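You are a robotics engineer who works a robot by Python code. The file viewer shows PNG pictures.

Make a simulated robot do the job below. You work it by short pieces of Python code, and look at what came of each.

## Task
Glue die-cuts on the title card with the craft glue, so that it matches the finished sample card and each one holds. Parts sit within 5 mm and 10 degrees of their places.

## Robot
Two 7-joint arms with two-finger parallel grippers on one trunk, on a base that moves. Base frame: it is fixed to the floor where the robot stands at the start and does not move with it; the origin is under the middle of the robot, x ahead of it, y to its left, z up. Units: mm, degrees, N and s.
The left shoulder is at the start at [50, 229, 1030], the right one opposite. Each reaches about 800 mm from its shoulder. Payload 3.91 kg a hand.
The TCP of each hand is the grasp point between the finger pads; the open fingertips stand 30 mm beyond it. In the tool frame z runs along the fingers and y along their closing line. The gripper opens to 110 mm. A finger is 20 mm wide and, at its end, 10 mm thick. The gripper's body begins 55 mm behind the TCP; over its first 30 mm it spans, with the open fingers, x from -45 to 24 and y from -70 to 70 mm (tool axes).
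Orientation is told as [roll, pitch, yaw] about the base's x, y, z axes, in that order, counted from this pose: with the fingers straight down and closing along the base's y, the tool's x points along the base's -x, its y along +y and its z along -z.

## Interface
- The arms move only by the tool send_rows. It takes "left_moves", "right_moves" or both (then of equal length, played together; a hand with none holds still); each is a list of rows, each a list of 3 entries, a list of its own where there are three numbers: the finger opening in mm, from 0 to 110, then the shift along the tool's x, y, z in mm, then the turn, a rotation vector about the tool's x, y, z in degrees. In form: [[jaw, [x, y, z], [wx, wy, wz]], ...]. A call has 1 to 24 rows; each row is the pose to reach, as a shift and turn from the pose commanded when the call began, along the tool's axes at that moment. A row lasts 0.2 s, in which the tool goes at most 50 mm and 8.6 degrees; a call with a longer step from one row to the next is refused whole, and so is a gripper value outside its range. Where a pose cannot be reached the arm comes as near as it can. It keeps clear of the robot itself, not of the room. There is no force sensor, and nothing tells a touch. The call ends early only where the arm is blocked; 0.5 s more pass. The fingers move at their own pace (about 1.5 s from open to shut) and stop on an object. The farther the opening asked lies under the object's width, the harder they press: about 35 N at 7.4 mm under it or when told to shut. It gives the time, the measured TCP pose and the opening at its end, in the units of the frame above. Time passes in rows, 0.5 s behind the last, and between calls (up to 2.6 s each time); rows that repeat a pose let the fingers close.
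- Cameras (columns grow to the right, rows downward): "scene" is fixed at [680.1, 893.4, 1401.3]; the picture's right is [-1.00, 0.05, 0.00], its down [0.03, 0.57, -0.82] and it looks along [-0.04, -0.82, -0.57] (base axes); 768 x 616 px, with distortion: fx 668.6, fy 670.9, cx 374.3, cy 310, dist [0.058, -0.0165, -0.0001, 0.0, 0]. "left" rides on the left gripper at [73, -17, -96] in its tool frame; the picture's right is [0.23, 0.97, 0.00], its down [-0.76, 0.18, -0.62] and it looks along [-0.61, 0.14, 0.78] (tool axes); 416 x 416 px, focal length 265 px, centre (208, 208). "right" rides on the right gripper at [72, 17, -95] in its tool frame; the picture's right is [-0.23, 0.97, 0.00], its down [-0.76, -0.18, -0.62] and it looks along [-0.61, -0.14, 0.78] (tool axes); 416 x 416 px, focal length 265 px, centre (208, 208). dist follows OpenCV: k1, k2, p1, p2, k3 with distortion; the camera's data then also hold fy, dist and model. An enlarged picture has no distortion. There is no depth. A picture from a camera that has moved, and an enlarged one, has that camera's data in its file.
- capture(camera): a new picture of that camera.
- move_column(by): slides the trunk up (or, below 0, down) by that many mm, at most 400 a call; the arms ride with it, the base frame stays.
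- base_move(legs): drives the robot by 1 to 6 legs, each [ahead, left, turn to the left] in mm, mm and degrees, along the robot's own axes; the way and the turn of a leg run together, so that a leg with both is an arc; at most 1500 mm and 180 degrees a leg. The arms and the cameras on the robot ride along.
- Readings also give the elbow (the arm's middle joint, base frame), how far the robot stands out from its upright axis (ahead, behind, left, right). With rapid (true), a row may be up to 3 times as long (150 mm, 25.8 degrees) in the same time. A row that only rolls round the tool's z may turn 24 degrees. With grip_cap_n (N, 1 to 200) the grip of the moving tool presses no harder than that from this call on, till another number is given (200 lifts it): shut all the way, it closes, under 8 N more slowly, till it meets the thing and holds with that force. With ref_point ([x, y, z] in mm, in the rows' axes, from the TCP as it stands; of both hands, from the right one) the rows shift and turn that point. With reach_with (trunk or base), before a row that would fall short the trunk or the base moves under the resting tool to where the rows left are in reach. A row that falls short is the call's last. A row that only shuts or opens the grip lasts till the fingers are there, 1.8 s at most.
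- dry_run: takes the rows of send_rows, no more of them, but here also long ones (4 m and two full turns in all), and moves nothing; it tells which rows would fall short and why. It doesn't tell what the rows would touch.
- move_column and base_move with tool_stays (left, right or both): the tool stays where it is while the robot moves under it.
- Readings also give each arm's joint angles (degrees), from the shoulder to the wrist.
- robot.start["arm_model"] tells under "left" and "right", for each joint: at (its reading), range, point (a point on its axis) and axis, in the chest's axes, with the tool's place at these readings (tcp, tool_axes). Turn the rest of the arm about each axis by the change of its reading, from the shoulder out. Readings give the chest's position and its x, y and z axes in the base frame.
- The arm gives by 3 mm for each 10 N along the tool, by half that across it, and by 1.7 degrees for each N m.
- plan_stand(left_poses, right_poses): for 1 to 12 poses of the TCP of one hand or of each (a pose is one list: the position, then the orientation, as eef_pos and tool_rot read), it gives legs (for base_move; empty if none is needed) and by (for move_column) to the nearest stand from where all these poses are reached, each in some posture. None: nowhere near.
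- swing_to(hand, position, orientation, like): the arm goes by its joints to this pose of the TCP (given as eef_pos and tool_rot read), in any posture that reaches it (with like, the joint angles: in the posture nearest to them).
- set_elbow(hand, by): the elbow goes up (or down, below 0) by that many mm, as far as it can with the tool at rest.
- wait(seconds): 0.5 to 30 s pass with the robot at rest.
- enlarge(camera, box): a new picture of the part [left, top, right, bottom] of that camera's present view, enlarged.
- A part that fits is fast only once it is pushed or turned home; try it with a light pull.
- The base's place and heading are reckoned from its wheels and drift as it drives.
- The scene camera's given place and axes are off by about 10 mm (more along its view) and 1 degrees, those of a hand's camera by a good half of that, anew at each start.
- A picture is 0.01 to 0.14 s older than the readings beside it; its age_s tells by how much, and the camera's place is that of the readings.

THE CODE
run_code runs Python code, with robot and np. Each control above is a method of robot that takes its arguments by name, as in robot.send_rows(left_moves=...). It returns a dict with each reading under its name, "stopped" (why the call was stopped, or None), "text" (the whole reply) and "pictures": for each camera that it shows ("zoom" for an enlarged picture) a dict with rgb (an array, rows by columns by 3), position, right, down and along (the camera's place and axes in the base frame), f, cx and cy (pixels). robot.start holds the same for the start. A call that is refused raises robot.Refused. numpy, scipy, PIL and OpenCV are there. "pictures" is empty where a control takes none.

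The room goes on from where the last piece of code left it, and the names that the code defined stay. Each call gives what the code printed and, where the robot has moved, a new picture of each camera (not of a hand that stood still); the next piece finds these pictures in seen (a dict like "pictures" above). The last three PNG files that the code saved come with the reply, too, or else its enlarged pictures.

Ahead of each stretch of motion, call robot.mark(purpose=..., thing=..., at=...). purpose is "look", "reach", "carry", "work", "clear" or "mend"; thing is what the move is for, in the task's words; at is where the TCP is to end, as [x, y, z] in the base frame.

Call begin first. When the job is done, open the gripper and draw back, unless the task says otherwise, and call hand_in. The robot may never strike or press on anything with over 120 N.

Request:
begin()

```text
The code runs in /workdir/runs/start0.
t: 0.0
left_eef_pos: [321.6, 265.2, 1064.2]
left_tool_rot: [0.0, 0.0, 0.0]
left_opening: 110.1
left_joint angles: [-8.4, 128.7, 37.5, 116.9, -44.5, 92.0, -136.1]
left_elbow: [94.7, 460.3, 1229.0]
right_eef_pos: [411.9, -61.2, 1065.1]
right_tool_rot: [0.0, 0.0, 0.0]
right_opening: 109.9
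right_joint angles: [108.0, 20.6, -71.3, 90.3, -71.4, 114.0, -103.5]
right_elbow: [329.7, -320.1, 1126.1]
trunk travel left (down, up): [-250.0, 253.0]
robot x, y, heading: [0.3, 0.6, 0.1]
stands out: [457.0, 295.0, 537.0, 387.0]
chest position: [-0.1, 0.4, 1029.7]
chest axes: [[1.0, 0.0, 0.0], [0.0, 1.0, 0.0], [0.0, 0.0, 1.0]]
at 0 s; pictures: scene, right, left
```

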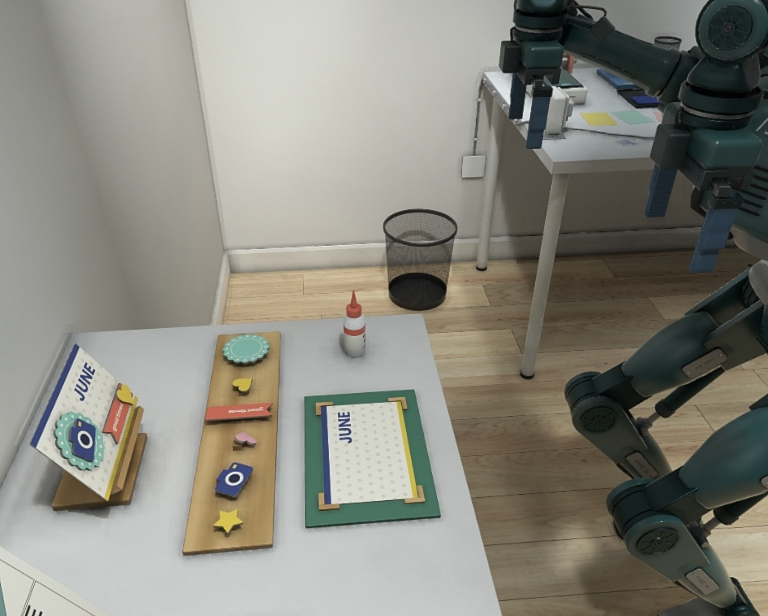

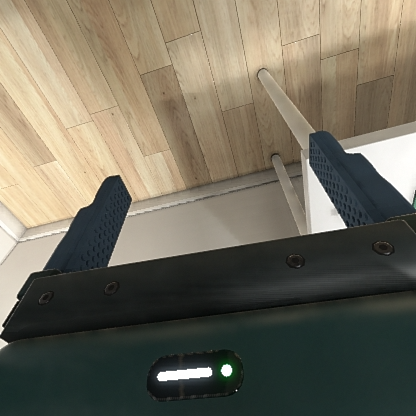

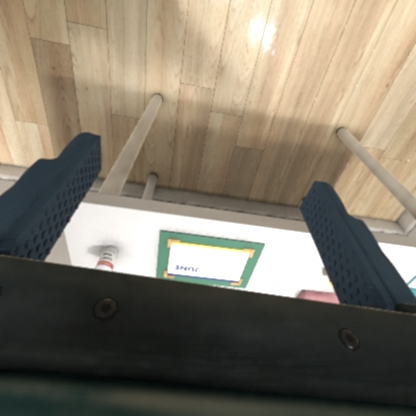

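```python
import json
from PIL import Image
print(robot.start.keys())
print(json.dumps(robot.start["arm_model"]))
for k,p in robot.start['pictures'].items():
    print(k,{a:b for a,b in p.items() if a!='rgb'})
Z={}
for n,b in dict(sample=[20,335,190,515],board1=[170,320,310,450],board2=[160,420,310,565]).items():
    r=robot.enlarge(camera='scene',box=b); Z[n]=r['pictures']['zoom']
    print(r['text'],{a:b for a,b in Z[n].items() if a!='rgb'},Z[n]['rgb'].shape)
```

```text
dict_keys(['stopped', 'text', 't', 'left_eef_pos', 'left_tool_rot', 'left_opening', 'left_joint angles', 'left_elbow', 'right_eef_pos', 'right_tool_rot', 'right_opening', 'right_joint angles', 'right_elbow', 'trunk travel left (down, up)', 'robot x, y, heading', 'stands out', 'chest position', 'chest axes', 'pictures', 'arm_model'])
{"left": {"at": [-8.38, 128.74, 37.49, 116.95, -44.54, 92.0, -136.1], "range": [[-66.0, 170.0], [-23.0, 147.0], [-147.0, 147.0], [2.0, 144.0], [-164.0, 164.0], [-115.0, 115.0], [-172.0, 172.0]], "point": [[50.0, 164.6, 0.0], [50.0, 229.0, 0.0], [58.5, 301.5, 57.6], [95.3, 463.2, 199.0], [173.8, 407.1, 216.6], [320.7, 265.7, 223.8], [320.7, 265.7, 168.8]], "axis": [[0.0, -1.0, 0.0], [0.9893, 0.0, -0.1457], [-0.0912, -0.7799, -0.6192], [0.512, 0.4966, -0.7009], [-0.7201, 0.693, -0.035], [0.6934, 0.7205, 0.0001], [-0.0001, 0.0, 1.0]], "slides": [false, false, false, false, false, false, false], "tcp": [320.8, 265.7, 33.8], "tool_axes": [[-1.0, 0.0, -0.0001], [0.0, 1.0, 0.0], [0.0001, 0.0, -1.0]]}, "right": {"at": [108.04, 20.59, -71.34, 90.28, -71.37, 113.96, -103.49], "range": [[-66.0, 170.0], [-23.0, 147.0], [-147.0, 147.0], [2.0, 144.0], [-164.0, 164.0], [-115.0, 115.0], [-172.0, 172.0]], "point": [[50.0, -164.6, 0.0], [50.0, -229.0, 0.0], [132.8, -261.7, 27.0], [330.3, -320.3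, 98.0], [368.6, -241.9, 142.9], [412.1, -60.6, 225.7], [412.1, -60.6, 170.7]], "axis": [[0.0, -1.0, 0.0], [0.3097, 0.0, -0.9508], [0.8901, -0.3516, 0.29], [-0.4004, -0.2995, 0.866], [0.2132, 0.8886, 0.406], [-0.9724, 0.2333, 0.0], [0.0, 0.0, -1.0]], "slides": [false, false, false, false, false, false, false], "tcp": [412.1, -60.6, 35.7], "tool_axes": [[-1.0, 0.0, 0.0], [0.0, 1.0, 0.0], [0.0, 0.0, -1.0]]}}
scene {'position': array([ 680.1,  893.4, 1401.3]), 'right': array([-0.9989,  0.0476,  0.    ]), 'down': array([ 0.0273,  0.5734, -0.8188]), 'along': array([-0.039 , -0.8179, -0.5741]), 'f': 668.6, 'cx': 374.3, 'cy': 310.0, 'fy': 670.9, 'dist': array([ 0.058 , -0.0165, -0.0001,  0.    ,  0.    ]), 'model': 'radial', 'age_s': 0.076}
right {'position': array([ 339.6,  -44. , 1160.9]), 'right': array([ 2.266e-01,  9.739e-01, -4.000e-04]), 'down': array([ 0.7621, -0.177 ,  0.6228]), 'along': array([ 0.6066, -0.1415, -0.7824]), 'f': 265.4, 'cx': 208.0, 'cy': 208.0, 'age_s': 0.04}
left {'position': array([ 248.2,  247.7, 1159.1]), 'right': array([-0.2268,  0.9739,  0.0012]), 'down': array([0.7617, 0.1765, 0.6234]), 'along': array([ 0.6069,  0.1423, -0.7819]), 'f': 265.4, 'cx': 208.0, 'cy': 208.0, 'age_s': 0.023}
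3.45 times; it has an f, cx and cy of its own {'position': array([ 680.1,  893.4, 1401.3]), 'right': array([-0.9989,  0.0476,  0.    ]), 'down': array([ 0.0273,  0.5734, -0.8188]), 'along': array([-0.039 , -0.8179, -0.5741]), 'f': 2309.5, 'cx': 1302.5, 'cy': -85.1, 'age_s': 0.076} (614, 768, 3)
4.76 times; it has an f, cx and cy of its own {'position': array([ 680.1,  893.4, 1401.3]), 'right': array([-0.9989,  0.0476,  0.    ]), 'down': array([ 0.0273,  0.5734, -0.8188]), 'along': array([-0.039 , -0.8179, -0.5741]), 'f': 3180.6, 'cx': 1019.7, 'cy': -47.5, 'age_s': 0.076} (614, 768, 3)
4.29 times; it has an f, cx and cy of its own {'position': array([ 680.1,  893.4, 1401.3]), 'right': array([-0.9989,  0.0476,  0.    ]), 'down': array([ 0.0273,  0.5734, -0.8188]), 'along': array([-0.039 , -0.8179, -0.5741]), 'f': 2869.5, 'cx': 977.3, 'cy': -467.2, 'age_s': 0.076} (614, 768, 3)
at 0 s; pictures: 002_zoom.png, 003_zoom.png, 004_zoom.png
```

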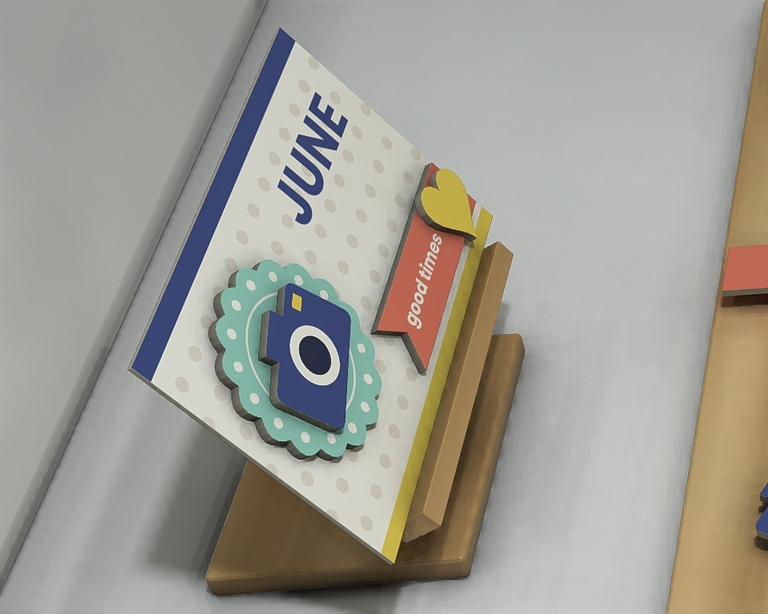

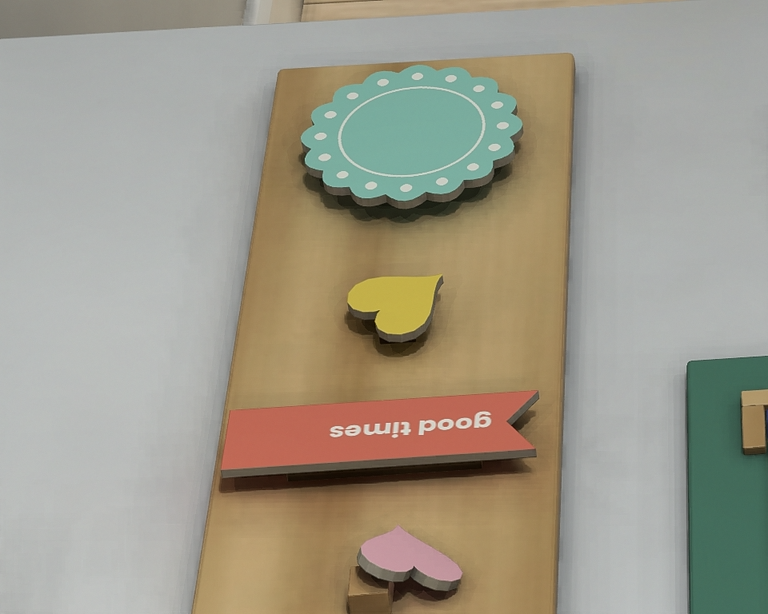

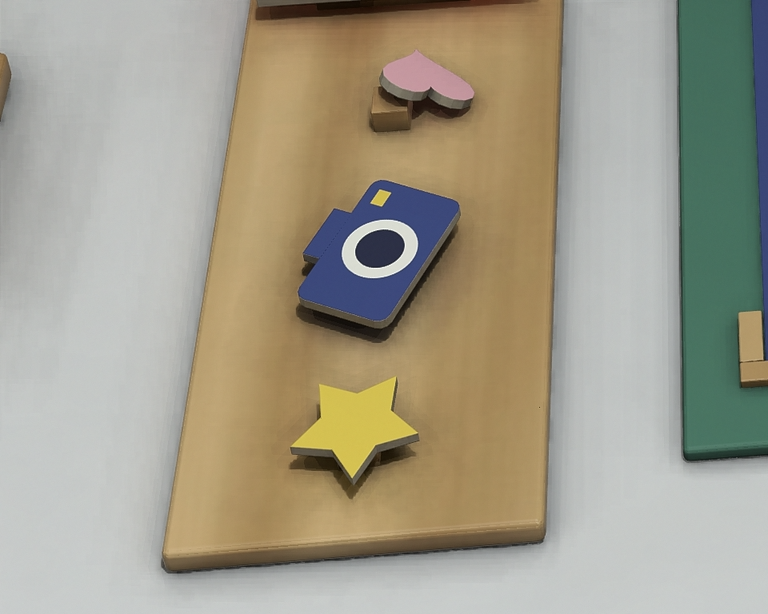

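```python
for n,b in dict(card=[290,380,450,535],glue=[305,280,405,370]).items():
    r=robot.enlarge(camera='scene',box=b); Z[n]=r['pictures']['zoom']
    print(r['text'],{a:b for a,b in Z[n].items() if a!='rgb'},Z[n]['rgb'].shape)
r=robot.enlarge(camera='left',box=[70,190,290,310]); Z['l0']=r['pictures']['zoom']
print(r['text'],{a:b for a,b in Z['l0'].items() if a!='rgb'})
```

```text
4.01 times; it has an f, cx and cy of its own {'position': array([ 680.1,  893.4, 1401.3]), 'right': array([-0.9989,  0.0476,  0.    ]), 'down': array([ 0.0273,  0.5734, -0.8188]), 'along': array([-0.039 , -0.8179, -0.5741]), 'f': 2681.6, 'cx': 401.1, 'cy': -279.5, 'age_s': 0.076} (614, 768, 3)
6.85 times; it has an f, cx and cy of its own {'position': array([ 680.1,  893.4, 1401.3]), 'right': array([-0.9989,  0.0476,  0.    ]), 'down': array([ 0.0273,  0.5734, -0.8188]), 'along': array([-0.039 , -0.8179, -0.5741]), 'f': 4581.4, 'cx': 516.1, 'cy': 204.5, 'age_s': 0.076} (614, 768, 3)
1.89 times; it has an f, cx and cy of its own {'position': array([ 248.2,  247.7, 1159.1]), 'right': array([-0.2268,  0.9739,  0.0012]), 'down': array([0.7617, 0.1765, 0.6234]), 'along': array([ 0.6069,  0.1423, -0.7819]), 'f': 501.8, 'cx': 260.9, 'cy': 128.6, 'age_s': 0.023}
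at 0 s; pictures: 005_zoom.png, 006_zoom.png, 007_zoom.png
```

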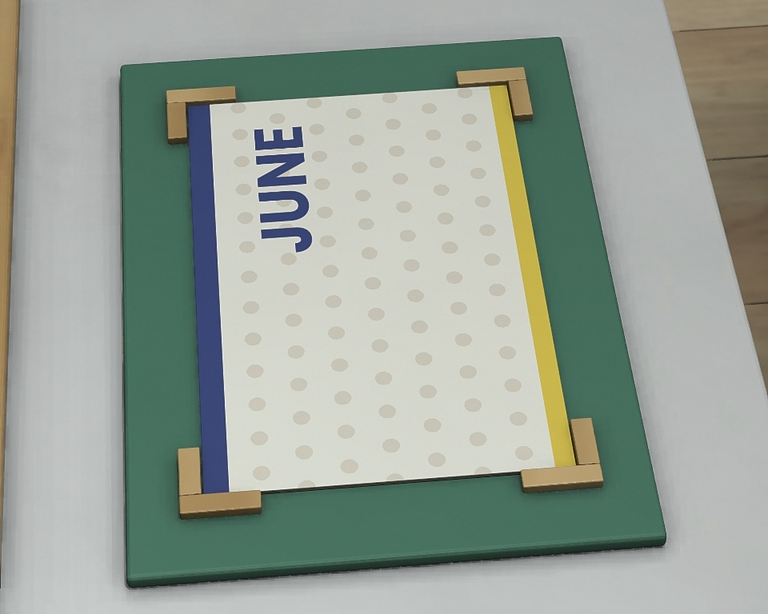

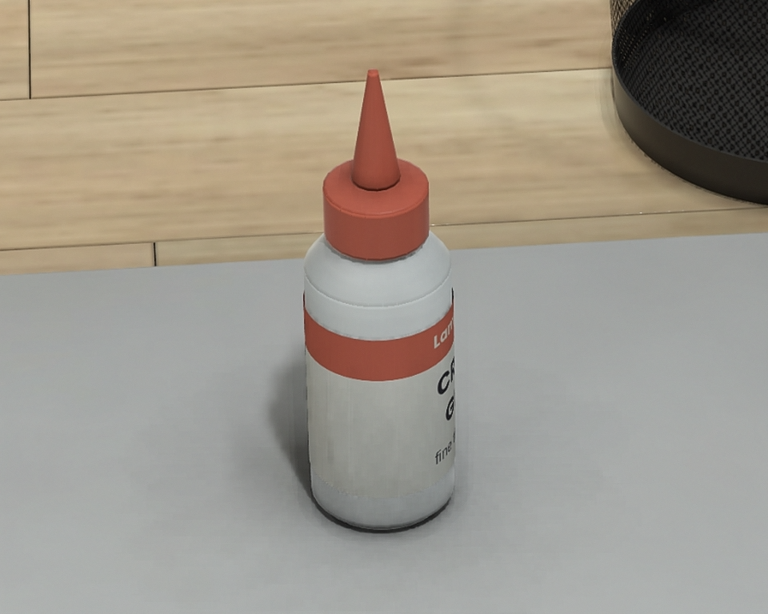

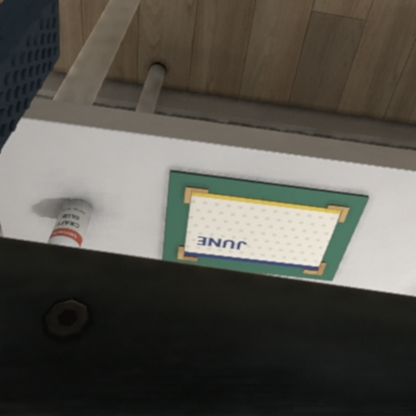

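```python
r=robot.enlarge(camera='scene',box=[0,515,130,616])
r=robot.enlarge(camera='left',box=[80,228,135,283]); Z['l1']=r['pictures']['zoom']
r=robot.enlarge(camera='left',box=[150,215,275,300]); Z['l2']=r['pictures']['zoom']
print({a:b for a,b in Z['l2'].items() if a!='rgb'})
import cv2
def ray(p,u,v):
    if 'dist' in p and p.get('dist') is not None:
        K=np.array([[p['f'],0,p['cx']],[0,p.get('fy',p['f']),p['cy']],[0,0,1]])
        x,y=cv2.undistortPoints(np.array([[[u,v]]],float),K,np.array(p['dist']))[0,0]
    else:
        x=(u-p['cx'])/p['f']; y=(v-p['cy'])/p.get('fy',p['f'])
    d=np.array(p['along'])+x*np.array(p['right'])+y*np.array(p['down'])
    return np.array(p['position'],float),d/np.linalg.norm(d)
def onz(p,u,v,z):
    o,d=ray(p,u,v); return o+d*(z-o[2])/d[2]
def tri(rs):
    A=np.zeros((3,3));b=np.zeros(3)
    for o,d in rs:
        M=np.eye(3)-np.outer(d,d);A+=M;b+=M@o
    x=np.linalg.solve(A,b)
    return x,[np.linalg.norm(np.cross(x-o,d)) for o,d in rs]
def proj(p,X):
    d=np.array(X,float)-np.array(p['position'])
    x=d@p['right']/(d@p['along']);y=d@p['down']/(d@p['along'])
    if p.get('dist') is not None:
        r2=x*x+y*y;k=1+p['dist'][0]*r2+p['dist'][1]*r2*r2;x*=k;y*=k
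    return np.array([p['cx']+p['f']*x,p['cy']+p.get('fy',p['f'])*y])
print(tri([ray(Z['card'],561,38),ray(Z['l0'],170,171)]))
print(tri([ray(Z['card'],666,538),ray(Z['l0'],368,196)]))
```

```text
{'position': array([ 248.2,  247.7, 1159.1]), 'right': array([-0.2268,  0.9739,  0.0012]), 'down': array([0.7617, 0.1765, 0.6234]), 'along': array([ 0.6069,  0.1423, -0.7819]), 'f': 883.2, 'cx': 193.0, 'cy': 43.3, 'age_s': 0.023}
(array([594.3549041 , 236.63982125, 808.1314386 ]), [np.float64(3.018066608871756), np.float64(3.018066608871548)])
(array([584.82107974, 435.21747279, 806.81088841]), [np.float64(2.915172231383572), np.float64(2.9151722313835093)])
at 0 s; pictures: 008_zoom.png, 009_zoom.png, 010_zoom.png
```

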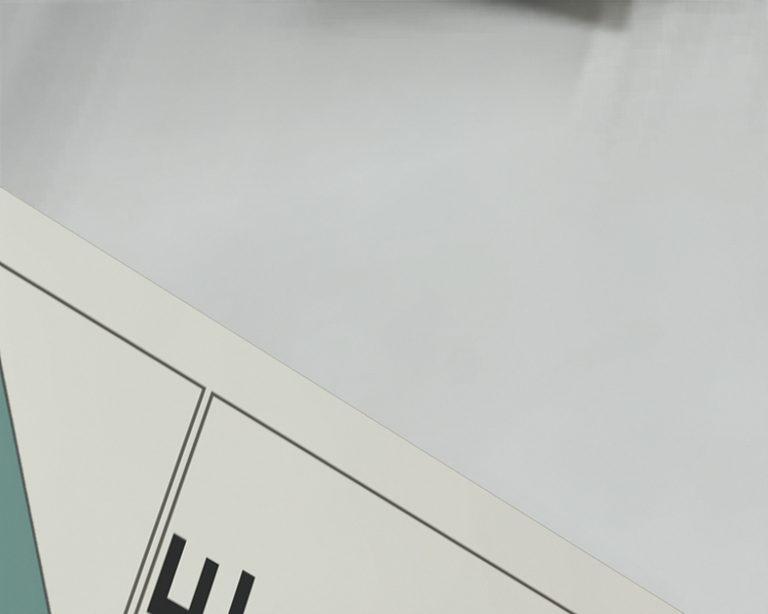

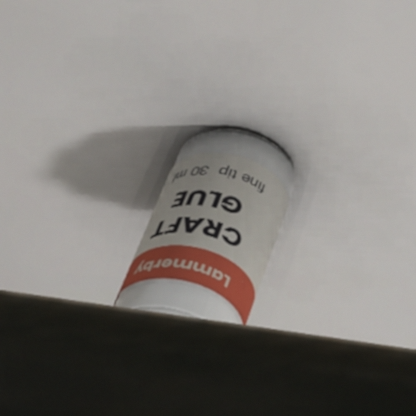

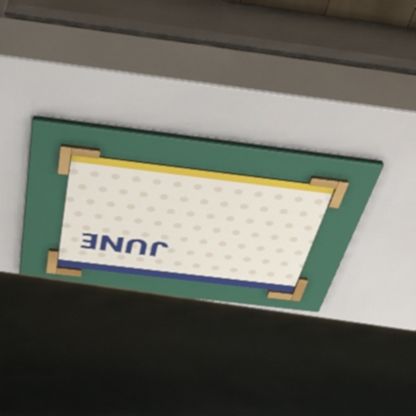

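```python
np.set_printoptions(precision=1,suppress=True)
S0=robot.start['pictures']['scene']
for n,uv in dict(m1=(121,66),m2=(561,38),m3=(666,538),m4=(127,580),c1=(187,106),c2=(511,85),c3=(576,466),c4=(202,494)).items():
    print(n,onz(Z['card'],*uv,807))
for uv in [(423,315),(72,333),(500,612)]: print('table',onz(S0,*uv,803))
print('bottle base front',onz(Z['glue'],382,530,803),onz(Z['glue'],311,487,803),onz(Z['glue'],455,487,803))
for z in (815,820):
  print(z,'doily',onz(Z['board1'],412,132,z),onz(Z['board1'],301,138,z),onz(Z['board1'],523,125,z))
  print('heart',onz(Z['board1'],395,303,z),'banner',[onz(Z['board1'],*uv,z) for uv in [(230,410),(221,470),(536,451),(538,391)]])
  print('cam',onz(Z['board2'],380,248,z),'star',onz(Z['board2'],355,425,z))
print('board',[onz(Z['board1'],*uv,809) for uv in [(278,69),(574,54)]],[onz(Z['board2'],*uv,809) for uv in [(163,555),(546,524)]])
print('stand',[onz(Z['sample'],*uv,803) for uv in [(210,594),(468,578)]])
```

```text
m1 [740.3 238.4 807. ]
m2 [595.7 231.7 807. ]
m3 [586.8 432.8 807. ]
m4 [731.1 439.5 807. ]
c1 [718.5 258.3 807. ]
c2 [614.  253.5 807. ]
c3 [608.5 407.6 807. ]
c4 [711.7 412.2 807. ]
table [565.1  58.  803. ]
table [1086.3   78.5  803. ]
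table [544.7 540.  803. ]
bottle base front [672.7 156.7 803. ] [687.2 141.8 803. ] [657.1 143.2 803. ]
815 doily [825.1 142.3 815. ] [857.6 143.7 815. ] [792.4 140.5 815. ]
heart [821.5 219.1 815. ] banner [array([860.5, 260.2, 815. ]), array([859.4, 282.9, 815. ]), array([777.9, 279.7, 815. ]), array([779.1, 256.7, 815. ])]
cam [812.5 377.4 815. ] star [811.8 433.6 815. ]
820 doily [823.8 148.7 820. ] [856.1 150.  820. ] [791.4 146.9 820. ]
heart [820.3 224.8 820. ] banner [array([859. , 265.6, 820. ]), array([857.8, 288.1, 820. ]), array([777.1, 284.9, 820. ]), array([778.3, 262.1, 820. ])]
cam [811.4 381.8 820. ] star [810.7 437.5 820. ]
board [array([871.2, 101.2, 809. ]), array([780.6,  97.8, 809. ])] [array([854. , 464.4, 809. ]), array([763.4, 460. , 809. ])]
stand [array([1004.3,  400.1,  803. ]), array([923.9, 397.7, 803. ])]
at 0 s; pictures: none, as the robot has not moved
```

```python
r=robot.enlarge(camera='scene',box=[460,0,660,160]); Z['gr']=r['pictures']['zoom']
r=robot.enlarge(camera='scene',box=[560,0,768,285]); Z['gl']=r['pictures']['zoom']
r=robot.enlarge(camera='scene',box=[520,250,768,616]); Z['legs']=r['pictures']['zoom']
for k in ('gr','gl','legs'): print({a:b for a,b in Z[k].items() if a in('f','cx','cy')})
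for sx in (-10,10):
  for sy in (-60,60):
    print(proj(Z['gl'],[321.6+sx,265.2+sy,1034.2]),proj(Z['gr'],[411.9+sx,-61.2+sy,1035.1]))
print(proj(Z['gl'],[248.2,247.7,1159.1]),proj(Z['gr'],[339.6,-44,1160.9]))
```

```text
{'f': 2599.4, 'cx': -329.2, 'cy': 1187.3}
{'f': 1468.0, 'cx': -84.9, 'cy': 668.0}
{'f': 1139.2, 'cx': 106.1, 'cy': 101.5}
[539.8 474.1] [238.7 471.2]
[640.8 592.9] [312.8 585.1]
[503.2 474.9] [189.7 472. ]
[599.1 594. ] [258.8 586.1]
[775.  273.7] [507.6 196.3]
at 0 s; pictures: 011_zoom.png, 012_zoom.png, 013_zoom.png
```

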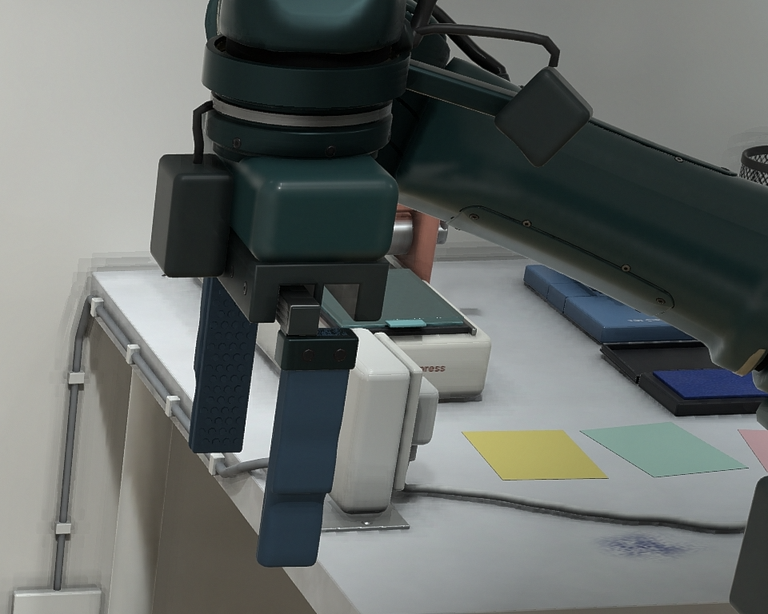

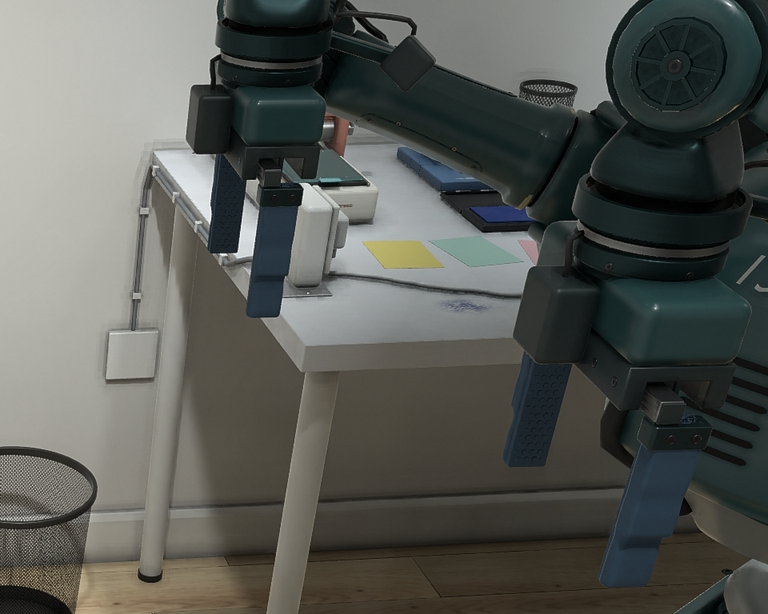

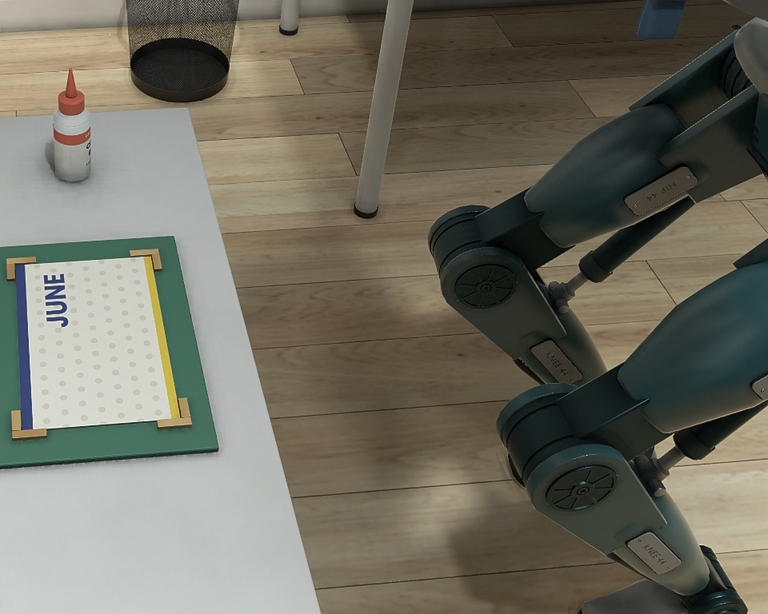

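```python
def Kof(p): return np.array([[p['f'],0,p['cx']],[0,p['f'],p['cy']],[0,0,1.]])
def Rof(p): return np.array([p['right'],p['down'],p['along']],float)
W,H=152.4,101.6
# card coords: u to the right, v up, w out
obj=np.array([[-W/2,H/2,0],[W/2,H/2,0],[W/2,-H/2,0],[-W/2,-H/2,0]])
def pose(p,img):
    ok,rv,tv=cv2.solvePnP(obj,np.array(img,float),Kof(p),None,flags=cv2.SOLVEPNP_IPPE)
    rv,tv=cv2.solvePnPRefineLM(obj,np.array(img,float),Kof(p),None,rv,tv)
    R=cv2.Rodrigues(rv)[0]
    e=cv2.projectPoints(obj,rv,tv,Kof(p),None)[0][:,0]-img
    Rw=Rof(p).T@R; tw=Rof(p).T@tv[:,0]+p['position']
    return Rw,tw,e
Rs,ts,e=pose(Z['sample'],[(130,367),(279,28),(492,214),(392,562)]);print(np.round(Rs,3).tolist(),ts,e)
Rc,tc,e=pose(Z['card'],[(202,493),(187,106),(511,85),(576,466)]);print(np.round(Rc,3).tolist(),tc,e)
def rect(p,R,t,w=0,s=5,ext=(85,60)):
    us=np.arange(-ext[0],ext[0],1/s);vs=np.arange(ext[1],-ext[1],-1/s)
    U,V=np.meshgrid(us,vs)
    X=t+U[...,None]*R[:,0]+V[...,None]*R[:,1]+w*R[:,2]
    d=(X-p['position'])@Rof(p).T
    x=d[...,0]/d[...,2];y=d[...,1]/d[...,2]
    if p.get('dist') is not None:
        r2=x*x+y*y;k=1+p['dist'][0]*r2+p['dist'][1]*r2*r2;x=x*k;y=y*k
    return cv2.remap(p['rgb'],(p['cx']+p['f']*x).astype('f4'),(p['cy']+p.get('fy',p['f'])*y).astype('f4'),cv2.INTER_CUBIC)
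Image.fromarray(rect(Z['sample'],Rs,ts)).save('a.png')
Image.fromarray(rect(Z['card'],Rc,tc)).save('b.png')
```

```text
[[0.041, 0.504, -0.863], [-0.999, 0.027, -0.032], [0.007, 0.863, 0.505]] [959.9 350.1 889.1] [[-0.2  0.5]
 [ 0.2 -0.6]
 [-0.2  0.7]
 [ 0.2 -0.6]]
[[0.039, 0.999, 0.005], [-0.999, 0.039, -0.01], [-0.01, -0.005, 1.0]] [663.5 343.8 818.7] [[-1.   0.4]
 [ 1.6 -0.4]
 [-1.6  0.3]
 [ 1.  -0.2]]
at 0 s; pictures: a.png, b.png
```

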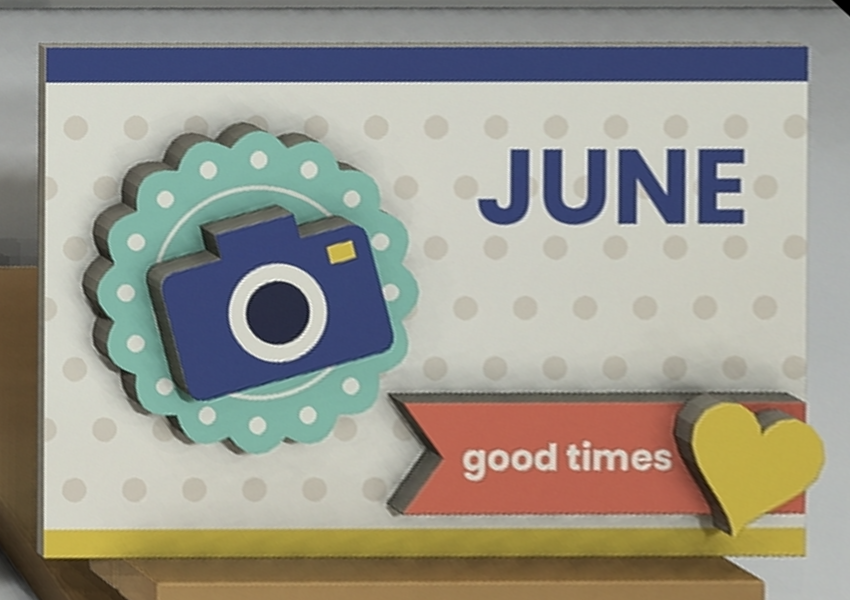

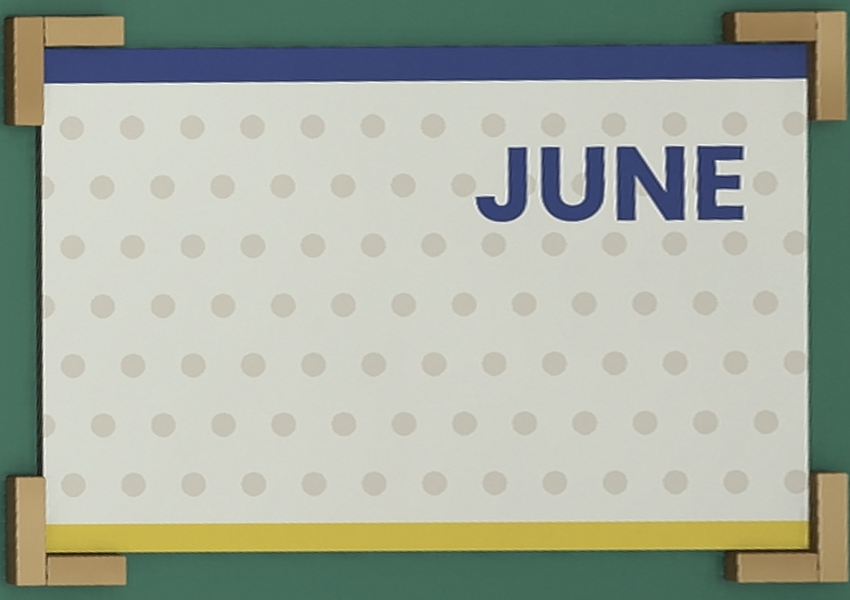

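```python
from scipy import ndimage as ndi
DOTS=np.array([[ (-70 if j%2==0 else -64)+12*i, 35-12*j,0] for j in range(7) for i in range(12)],float)
def finddots(p,R,t,s=8,rad=4.2,thr=6):
    im=rect(p,R,t,s=s).astype(float); g=ndi.gaussian_filter(im[...,2],1.5)
    out=[]
    for d in DOTS:
        cx=(d[0]+85)*s;cy=(60-d[1])*s;r=int(rad*s)
        for it in range(3):
            x0,y0=int(round(cx)),int(round(cy))
            pa=g[y0-r:y0+r+1,x0-r:x0+r+1];yy,xx=np.mgrid[-r:r+1,-r:r+1];rr=np.hypot(xx,yy)/s
            ring=(rr>3.3)&(rr<rad);inn=rr<1.2
            bg=np.median(pa[ring]);fg=np.median(pa[inn])
            if bg-fg<thr: break
            m=(pa<(bg+fg)/2)&(rr<rad)
            cx=x0+xx[m].mean();cy=y0+yy[m].mean()
        else:
            a=m.sum()/s/s
            if pa[ring].std()<0.35*(bg-fg) and 13<a<26 and fg>0.7*bg:
                X=t+R@np.array([cx/s-85,60-cy/s,0]); out.append((d,proj(p,X)))
    return np.array([o[0] for o in out]),np.array([o[1] for o in out])
def pose2(p,o,i,R,t):
    Rcam=Rof(p)@R;tv=(Rof(p)@(t-p['position'])).reshape(3,1);rv=cv2.Rodrigues(Rcam)[0]
    rv,tv=cv2.solvePnPRefineLM(o,i,Kof(p),None,rv,tv)
    e=cv2.projectPoints(o,rv,tv,Kof(p),None)[0][:,0]-i
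    return Rof(p).T@cv2.Rodrigues(rv)[0],Rof(p).T@tv[:,0]+p['position'],np.sqrt((e**2).mean())
for it in range(2):
    o,i=finddots(Z['card'],Rc,tc);Rc,tc,e=pose2(Z['card'],o,i,Rc,tc);print(len(o),np.round(Rc,4).tolist(),tc,e)
cardobs0=(o,i)
for it in range(2):
    o,i=finddots(Z['sample'],Rs,ts);Rs,ts,e=pose2(Z['sample'],o,i,Rs,ts);print(len(o),np.round(Rs,4).tolist(),ts,e)
def grid(im,s,ext=(85,60),step=10):
    im=im.copy()
    for u in range(-int(ext[0]//step)*step,int(ext[0]),step):
        x=int((u+ext[0])*s);cv2.line(im,(x,0),(x,8),(255,0,0),1);cv2.putText(im,str(u),(x-8,20),0,0.4,(255,0,0),1)
    for v in range(-int(ext[1]//step)*step,int(ext[1]),step):
        y=int((ext[1]-v)*s);cv2.line(im,(0,y),(8,y),(255,0,0),1);cv2.putText(im,str(v),(10,y+4),0,0.4,(255,0,0),1)
    return im
for w,n in ((0,'a'),(4,'b'),(8,'c')):
    Image.fromarray(grid(rect(Z['sample'],Rs,ts,w=w,s=6),6)).save(n+'.png')
```

```text
79 [[0.0456, 0.999, 0.002], [-0.999, 0.0456, 0.0015], [0.0013, -0.002, 1.0]] [663.5 340.5 814.8] 0.03738199964768952
79 [[0.0457, 0.999, 0.002], [-0.999, 0.0457, 0.0014], [0.0013, -0.002, 1.0]] [663.5 340.5 814.9] 0.03750468071177106
28 [[0.0452, 0.502, -0.8637], [-0.999, 0.0259, -0.0372], [0.0036, 0.8645, 0.5026]] [958.  353.3 891.5] 0.40419799603337714
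28 [[0.0452, 0.5019, -0.8638], [-0.999, 0.026, -0.0372], [0.0037, 0.8646, 0.5025]] [958.  353.3 891.5] 0.43028251541854934
at 0 s; pictures: a.png, b.png, c.png
```

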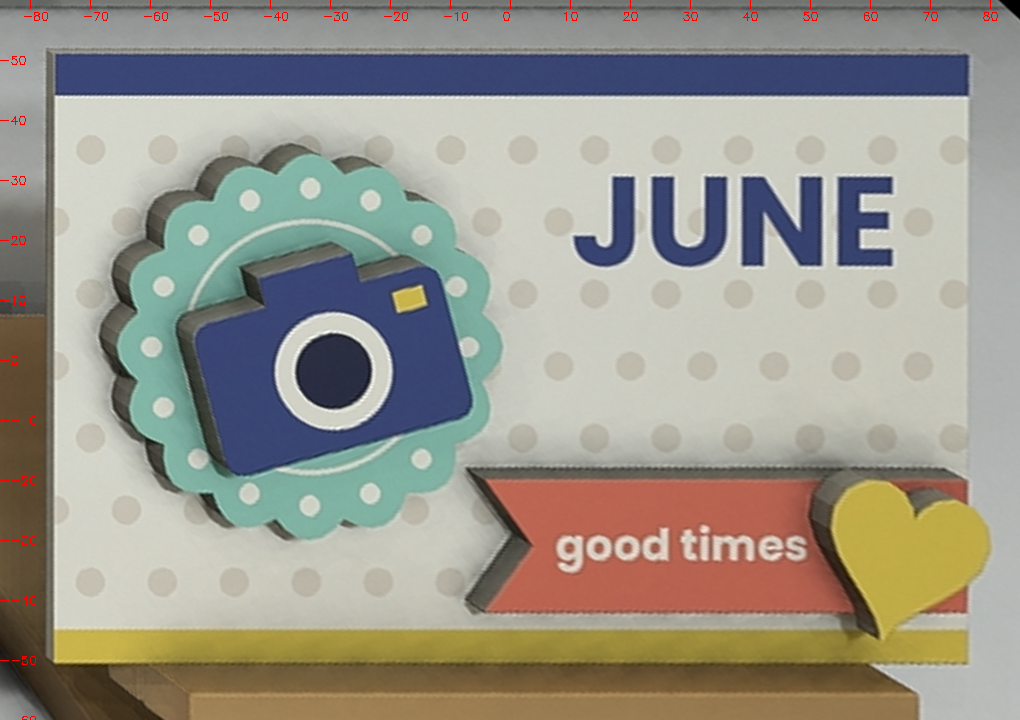

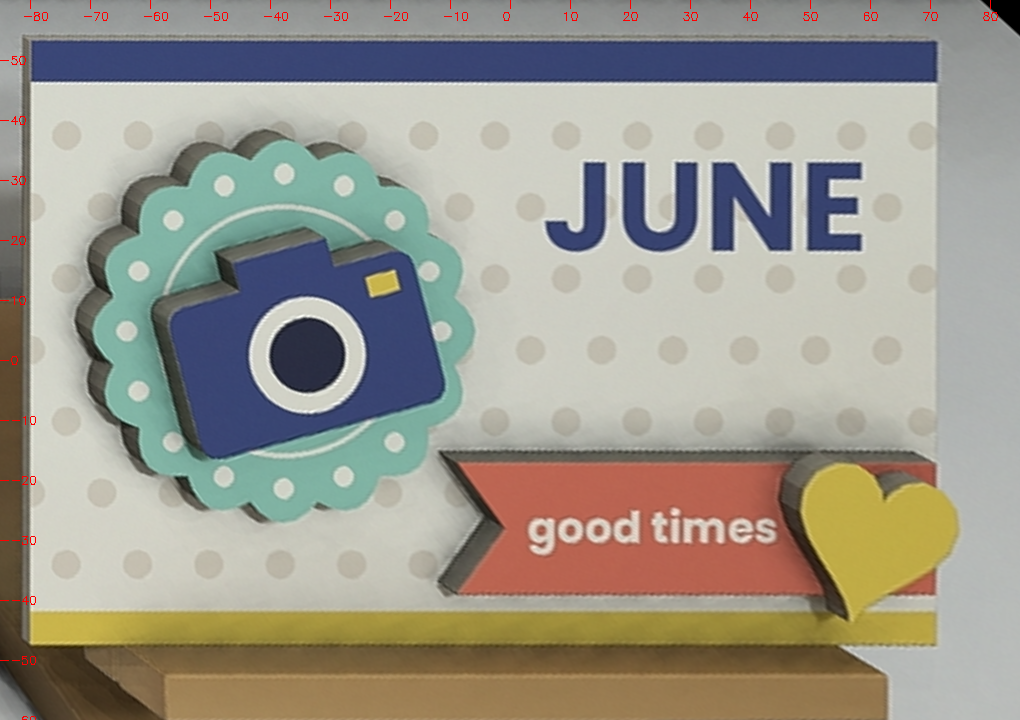

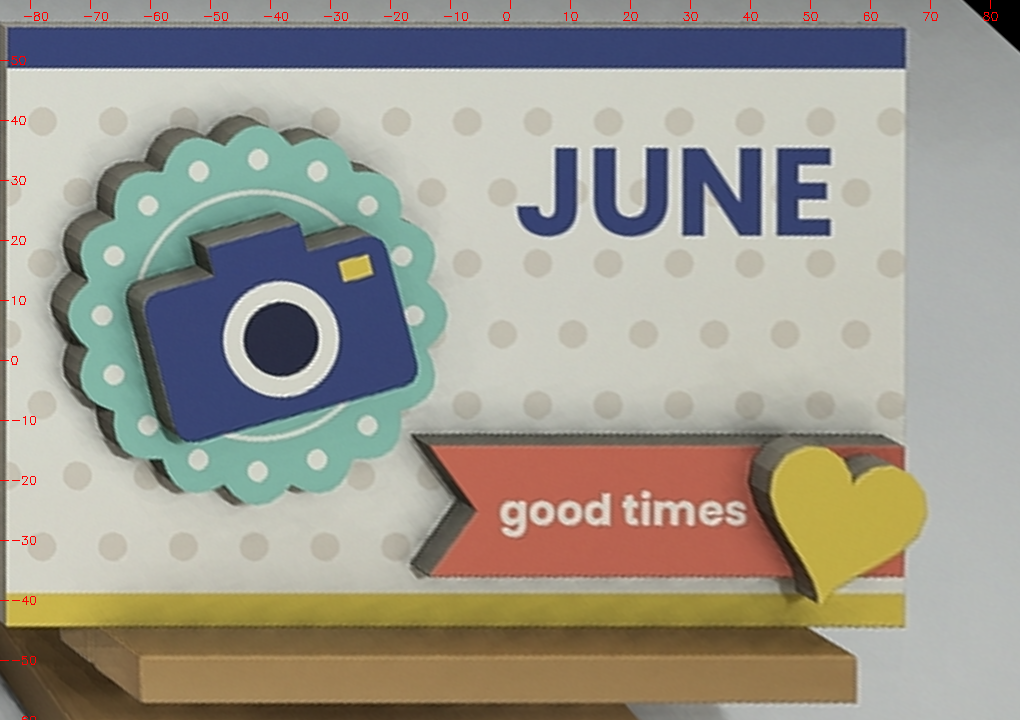

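```python
L0=robot.start['pictures']['left']
for uv in [(157,98),(341,132),(152,177)]: print('leg',onz(L0,*uv,0))
# bottle: fit with base on the table (scene-frame table z ~ 809)
zt=809
g=Z['glue']
bf=onz(g,382,530,zt); print(bf)
c=bf+np.array([-1,-14.5,0])
for h in (0,10,20,30,40,50,55,60,70,80,90,100,105,110): print(h,proj(g,c+[0,0,h]),proj(g,c+[15,0,h]),proj(g,c+[0,15,h]))
from scipy.spatial.transform import Rotation as Ro
AM=robot.start['arm_model']
def fk(hand,q,chest=np.zeros(3),allp=False):
    m=AM[hand];R=np.eye(3);t=np.zeros(3);pts=[]
    for i in range(7):
        a=np.array(m['axis'][i]);p=np.array(m['point'][i])
        pts.append(R@p+t+chest)
        Ri=Ro.from_rotvec(a/np.linalg.norm(a)*np.radians(q[i]-m['at'][i])).as_matrix()
        t=R@(p-Ri@p)+t;R=R@Ri
    P=R@np.array(m['tcp'])+t+chest;Rt=R@np.array(m['tool_axes']).T
    return (P,Rt,pts) if allp else (P,Rt)
R0=np.diag([-1.,1,-1])
def rpy2R(r): return Ro.from_euler('xyz',r,degrees=True).as_matrix()@R0
def R2rpy(R): return Ro.from_matrix(R@R0.T).as_euler('xyz',degrees=True)
for h in ('left','right'): print(fk(h,[0,0,0,0,0,0,0],allp=True))
for uv in [(440,215),(505,395)]:
    for y in (-110,110):
        o,d=ray(Z['legs'],uv[0]-10,uv[1]+25);print('knee',o+d*(y-o[1])/d[1])
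```

```text
leg [621.1 116.3   0. ]
leg [580.4 947.9   0. ]
leg [1015.2  134.1    0. ]
[672.8 164.1 809. ]
0 [385.3 485.7] [312.8 487.9] [387.1 531.5]
10 [384.5 447.6] [311.6 449.8] [386.3 493.2]
20 [383.7 409.1] [310.3 411.2] [385.5 454.4]
30 [382.9 370.1] [309.1 372.2] [384.7 415.2]
40 [382.  330.6] [307.8 332.7] [383.8 375.4]
50 [381.2 290.6] [306.5 292.7] [383.  335.2]
55 [380.8 270.4] [305.8 272.5] [382.6 314.9]
60 [380.4 250.1] [305.2 252.2] [382.1 294.4]
70 [379.5 209.1] [303.8 211.2] [381.3 253.2]
80 [378.6 167.6] [302.5 169.7] [380.4 211.4]
90 [377.8 125.6] [301.1 127.6] [379.5 169. ]
100 [376.9  83. ] [299.7  85. ] [378.6 126.1]
105 [376.4  61.5] [299.   63.5] [378.2 104.4]
110 [376.   39.8] [298.3  41.8] [377.7  82.6]
(array([  49.9,  229.1, -800.1]), array([[-1., -0., -0.],
       [-0.,  1.,  0.],
       [ 0.,  0., -1.]]), [array([ 50. , 164.6,   0. ]), array([ 50., 229.,   0.]), array([ 50., 229., -93.]), array([  69.9,  229. , -310. ]), array([  49.9,  229.1, -406. ]), array([  49.9,  229.1, -610.1]), array([  49.9,  229.1, -665.1])])
(array([  50. , -229. , -800.1]), array([[-1., -0.,  0.],
       [-0.,  1.,  0.],
       [-0.,  0., -1.]]), [array([  50. , -164.6,    0. ]), array([  50., -229.,    0.]), array([  50., -229.,  -93.]), array([  70. , -228.9, -310. ]), array([  50. , -229. , -406.1]), array([  50. , -229. , -610.1]), array([  50. , -229. , -665.1])])
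knee [ 243.5 -110.   481.2]
knee [339.2 110.  683. ]
knee [  97.5 -110.   144.9]
knee [225.2 110.  420.4]
at 0 s; pictures: none, as the robot has not moved
```

```python
from scipy.optimize import least_squares
def lim(h): return np.array(AM[h]['range'])
def ik(h,P,R,q0,chest,wq=0.02):
    L=lim(h);q0=np.clip(np.array(q0,float),L[:,0]+.01,L[:,1]-.01)
    def f(q):
        p,r=fk(h,q,chest)
        return np.r_[p-P,Ro.from_matrix(r@R.T).as_rotvec()*200,wq*(q-q0)]
    s=least_squares(f,q0,bounds=(L[:,0],L[:,1]))
    return s.x,np.linalg.norm(s.fun[:6])
def bestik(h,P,R,chest,n=12,seed=0):
    L=lim(h);rs=np.random.RandomState(seed);out=[]
    for k in range(n):
        q0=L.mean(1)+(rs.rand(7)-.5)*(L[:,1]-L[:,0])*.8
        def f(q):
            p,r=fk(h,q,chest)
            return np.r_[p-P,Ro.from_matrix(r@R.T).as_rotvec()*200,1.0*((q-L.mean(1))/(L[:,1]-L[:,0])*2)**3]
        s=least_squares(f,q0,bounds=(L[:,0],L[:,1]),max_nfev=60)
        if np.linalg.norm(s.fun[:6])<1: out.append((np.minimum(s.x-L[:,0],L[:,1]-s.x).min(),s.x))
    out.sort(key=lambda a:-a[0]);return out
def side(head,pitch,camup):
    z=np.array([np.cos(np.radians(head))*np.cos(np.radians(pitch)),np.sin(np.radians(head))*np.cos(np.radians(pitch)),-np.sin(np.radians(pitch))])
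    x=np.array([0,0,1.])-z*z[2];x/=np.linalg.norm(x)
    if not camup:x=-x
    return np.c_[x,np.cross(z,x),z]
def down(yaw): return rpy2R([0,0,yaw])
LP=dict(doily=([825,145,848],down(0)),heart=([821,220,848],down(43)),ban=([819,270,848],down(3)),cam=([812,378,848],down(-25)),
 pd=([666,377,842],down(2)),pb=([636,306,842],down(-87)),pc=([664,376,845],down(18)),ph=([636,280,845],down(-12)))
RP=dict(pick=([672,130,843],side(90,12,False)),gd=([655,365,885],side(50,10,True)),gb=([625,280,885],side(50,10,True)),park=([600,100,930],side(60,0,True)))
for ch in ([280,150,1030],[280,150,1110]):
    print(ch)
    for h,D in (('left',LP),('right',RP)):
        for n,(P,R) in D.items():
            o=bestik(h,np.array(P),R,np.array(ch),n=5)
            print(' ',n,[(round(a),np.round(b).astype(int).tolist()) for a,b in o[:1]], fk(h,o[0][1],np.array(ch),True)[2][3] if o else None)
```

```text
[280, 150, 1030]
  doily [(27, [96, 4, -99, 60, -80, 85, -124])] [ 639.3  380.6 1059.2]
  heart [(34, [101, 16, -107, 72, 104, -81, 96])] [ 628.6  447.  1081.9]
  ban [(31, [98, 25, -101, 77, -81, 84, -126])] [ 617.4  491.5 1065.4]
  cam [(9, [97, 40, -99, 83, -85, 86, -163])] [ 577.3  565.3 1055.6]
  pd [(23, [98, 58, -99, 121, -88, 86, -116])] [ 508.4  632.4 1051.8]
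  pb [(2, [103, 47, -105, 126, -85, 81, 170])] [ 551.9  591.1 1077.8]
  pc [(23, [99, 58, -99, 121, -87, 86, -99])] [ 508.1  632.4 1053.9]
  ph [(20, [102, 42, -102, 124, -85, 82, -111])] [ 570.2  570.7 1075.2]
  pick [(32, [59, 51, -80, 112, -37, 29, 99])] [ 511.7 -307.1  923. ]
  gd [(25, [63, 2, -91, 111, -10, -60, -105])] [606.1 -68.9 888. ]
  gb [(15, [51, 16, -85, 129, -12, -61, -116])] [ 566.1 -147.2  839.9]
  park [] None
[280, 150, 1110]
  doily [(26, [86, 3, -98, 58, -89, 81, -125])] [ 639.7  377.  1086.2]
  heart [(36, [87, 16, -100, 71, -89, 79, -83])] [ 632.5  447.7 1093. ]
  ban [(36, [88, 24, -100, 76, -90, 79, -125])] [ 620.2  488.6 1094.1]
  cam [(9, [87, 40, -98, 82, -91, 79, -163])] [ 580.5  561.9 1093.3]
  pd [(25, [83, 57, -97, 119, -100, 80, -116])] [ 511.8  629.7 1085.2]
  pb [(3, [70, 47, -84, 123, -106, 90, 169])] [ 543.4  592.2 1035.7]
  pc [(25, [83, 58, -97, 119, -100, 81, -99])] [ 511.3  630.1 1085.7]
  ph [(22, [80, 42, -94, 122, -102, 85, -111])] [ 569.7  571.7 1066.4]
  pick [(41, [43, 46, -72, 103, -42, 34, 90])] [ 491.1 -287.6  945.6]
  gd [(26, [48, 3, -91, 103, -24, -50, -106])] [560.6 -77.5 901.8]
  gb [(23, [43, 19, -91, 121, -27, -52, -108])] [ 535.9 -161.4  892.4]
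  park [(5, [19, 61, -63, 139, -61, -11, -77])] [ 393.2 -342.3  957.8]
at 0 s; pictures: none, as the robot has not moved
```

```python
LOG=[]
def st(r):
    global LAST
    LAST=r
    for k in ('t','stopped','left_eef_pos','left_tool_rot','left_opening','left_joint angles','left_elbow','right_eef_pos','right_tool_rot','right_opening','right_joint angles','right_elbow','chest position','robot x, y, heading'):
        if k in r: print(k,np.round(r[k],1).tolist() if k!='stopped' else r[k],end=' | ')
    print()
robot.mark(purpose='reach',thing='die-cuts and craft glue',at=[592,415,1064])
r=robot.base_move(legs=[[270,150,0]]);st(r);print(r['text']);print(r['pictures'].keys())
```

```text
t 2.4 | stopped None | left_eef_pos [605.8, 416.5, 1064.2] | left_tool_rot [0.0, -0.1, -0.4] | left_opening 110.1 | left_joint angles [-8.4, 128.7, 37.5, 117.0, -44.5, 92.0, -136.1] | left_elbow [381.6, 616.4, 1230.4] | right_eef_pos [694.5, 89.9, 1065.0] | right_tool_rot [0.0, -0.1, -0.4] | right_opening 109.9 | right_joint angles [108.0, 20.6, -71.3, 90.3, -71.4, 114.0, -103.5] | right_elbow [611.0, -170.0, 1128.2] | chest position [283.4, 153.4, 1030.1] | robot x, y, heading [280.1, 153.7, -0.8] | 
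t: 2.4
left_eef_pos: [605.8, 416.5, 1064.2]
left_tool_rot: [0.0, -0.1, -0.4]
left_opening: 110.1
left_joint angles: [-8.4, 128.7, 37.5, 117.0, -44.5, 92.0, -136.1]
left_elbow: [381.6, 616.4, 1230.4]
right_eef_pos: [694.5, 89.9, 1065.0]
right_tool_rot: [0.0, -0.1, -0.4]
right_opening: 109.9
right_joint angles: [108.0, 20.6, -71.3, 90.3, -71.4, 114.0, -103.5]
right_elbow: [611.0, -170.0, 1128.2]
trunk travel left (down, up): [-250.0, 253.0]
robot x, y, heading: [280.1, 153.7, -0.8]
stands out: [457.0, 295.0, 537.0, 387.0]
chest position: [283.4, 153.4, 1030.1]
chest axes: [[1.0, -0.0074, -0.0002], [0.0074, 1.0, -0.0001], [0.0002, 0.0001, 1.0]]
dict_keys([])
at 2 s; pictures: scene, right, left
```

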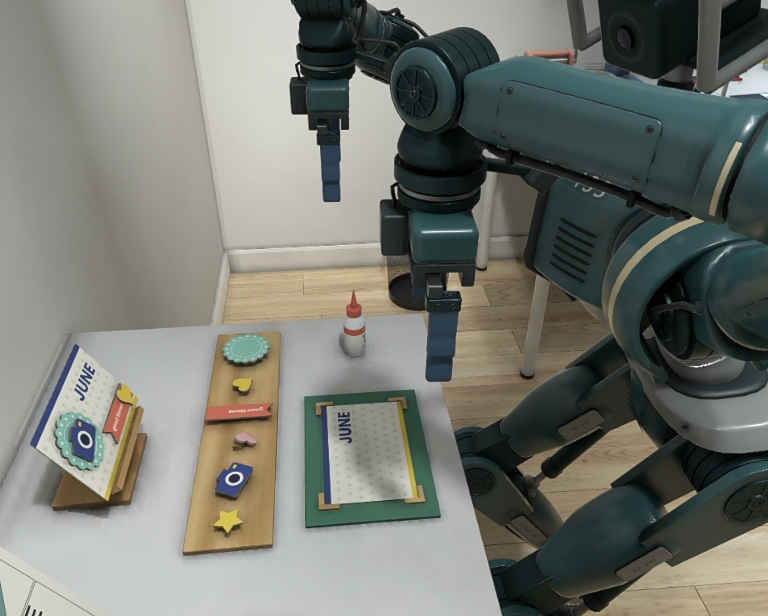

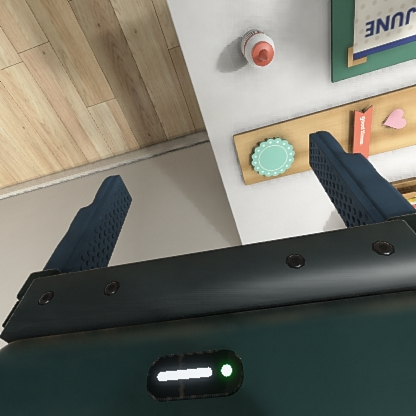

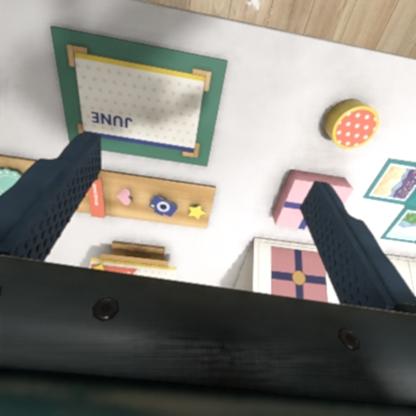

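```python
def zoom(cam,box):
    r=robot.enlarge(camera=cam,box=[int(round(b)) for b in box]);p=r['pictures']['zoom'];p['cam']=cam
    if cam!='scene':
        p['P']=np.array(LAST[cam+'_eef_pos'],float);p['R']=rpy2R(LAST[cam+'_tool_rot'])
    return p
def meta(p): return {a:(np.round(b,4).tolist() if a not in('model','cam') else b) for a,b in p.items() if a!='rgb'}
A={}
A['lcard']=zoom('left',[60,25,220,185]);print(meta(A['lcard']))
A['lf1']=zoom('left',[50,115,120,185])
A['lf2']=zoom('left',[285,165,355,235])
print(LAST['left_eef_pos'],LAST['left_tool_rot'],LAST['left_joint angles'])
print(meta(seen['left']),meta(seen['right']))
SE1=seen; ST1=LAST
```

```text
{'position': [533.8, 400.4, 1159.0], 'right': [-0.221, 0.9753, -0.0006], 'down': [0.7632, 0.1734, 0.6224], 'along': [0.6071, 0.1371, -0.7827], 'f': 690.0, 'cx': 384.8, 'cy': 475.8, 'age_s': 0.037, 'cam': 'left', 'P': [605.8, 416.5, 1064.2], 'R': [[-1.0, 0.007, 0.0017], [0.007, 1.0, -0.0], [-0.0017, 0.0, -1.0]]}
[605.8, 416.5, 1064.2] [0.0, -0.1, -0.4] [-8.4, 128.7, 37.5, 117.0, -44.5, 92.0, -136.1]
{'position': [533.8, 400.4, 1159.0], 'right': [-0.221, 0.9753, -0.0006], 'down': [0.7632, 0.1734, 0.6224], 'along': [0.6071, 0.1371, -0.7827], 'f': 265.4, 'cx': 208.0, 'cy': 208.0, 'age_s': 0.037} {'position': [622.7, 107.7, 1160.7], 'right': [0.2349, 0.972, 0.0009], 'down': [0.7612, -0.1847, 0.6216], 'along': [0.6043, -0.1453, -0.7834], 'f': 265.4, 'cx': 208.0, 'cy': 208.0, 'age_s': 0.02}
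at 2 s; pictures: 016_zoom.png, 017_zoom.png, 018_zoom.png
```

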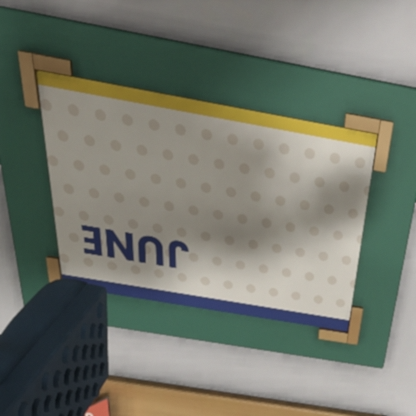

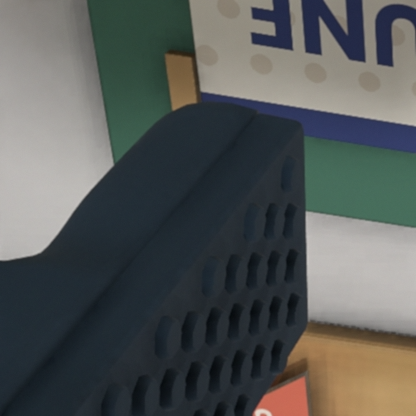

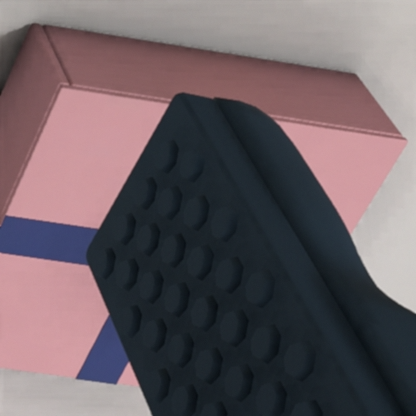

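```python
A['rcard']=zoom('right',[326,0,416,90])
A['rf1']=zoom('right',[80,160,150,230])
A['rf2']=zoom('right',[290,115,360,185])
```

```text
at 2 s; pictures: 019_zoom.png, 020_zoom.png, 021_zoom.png
```

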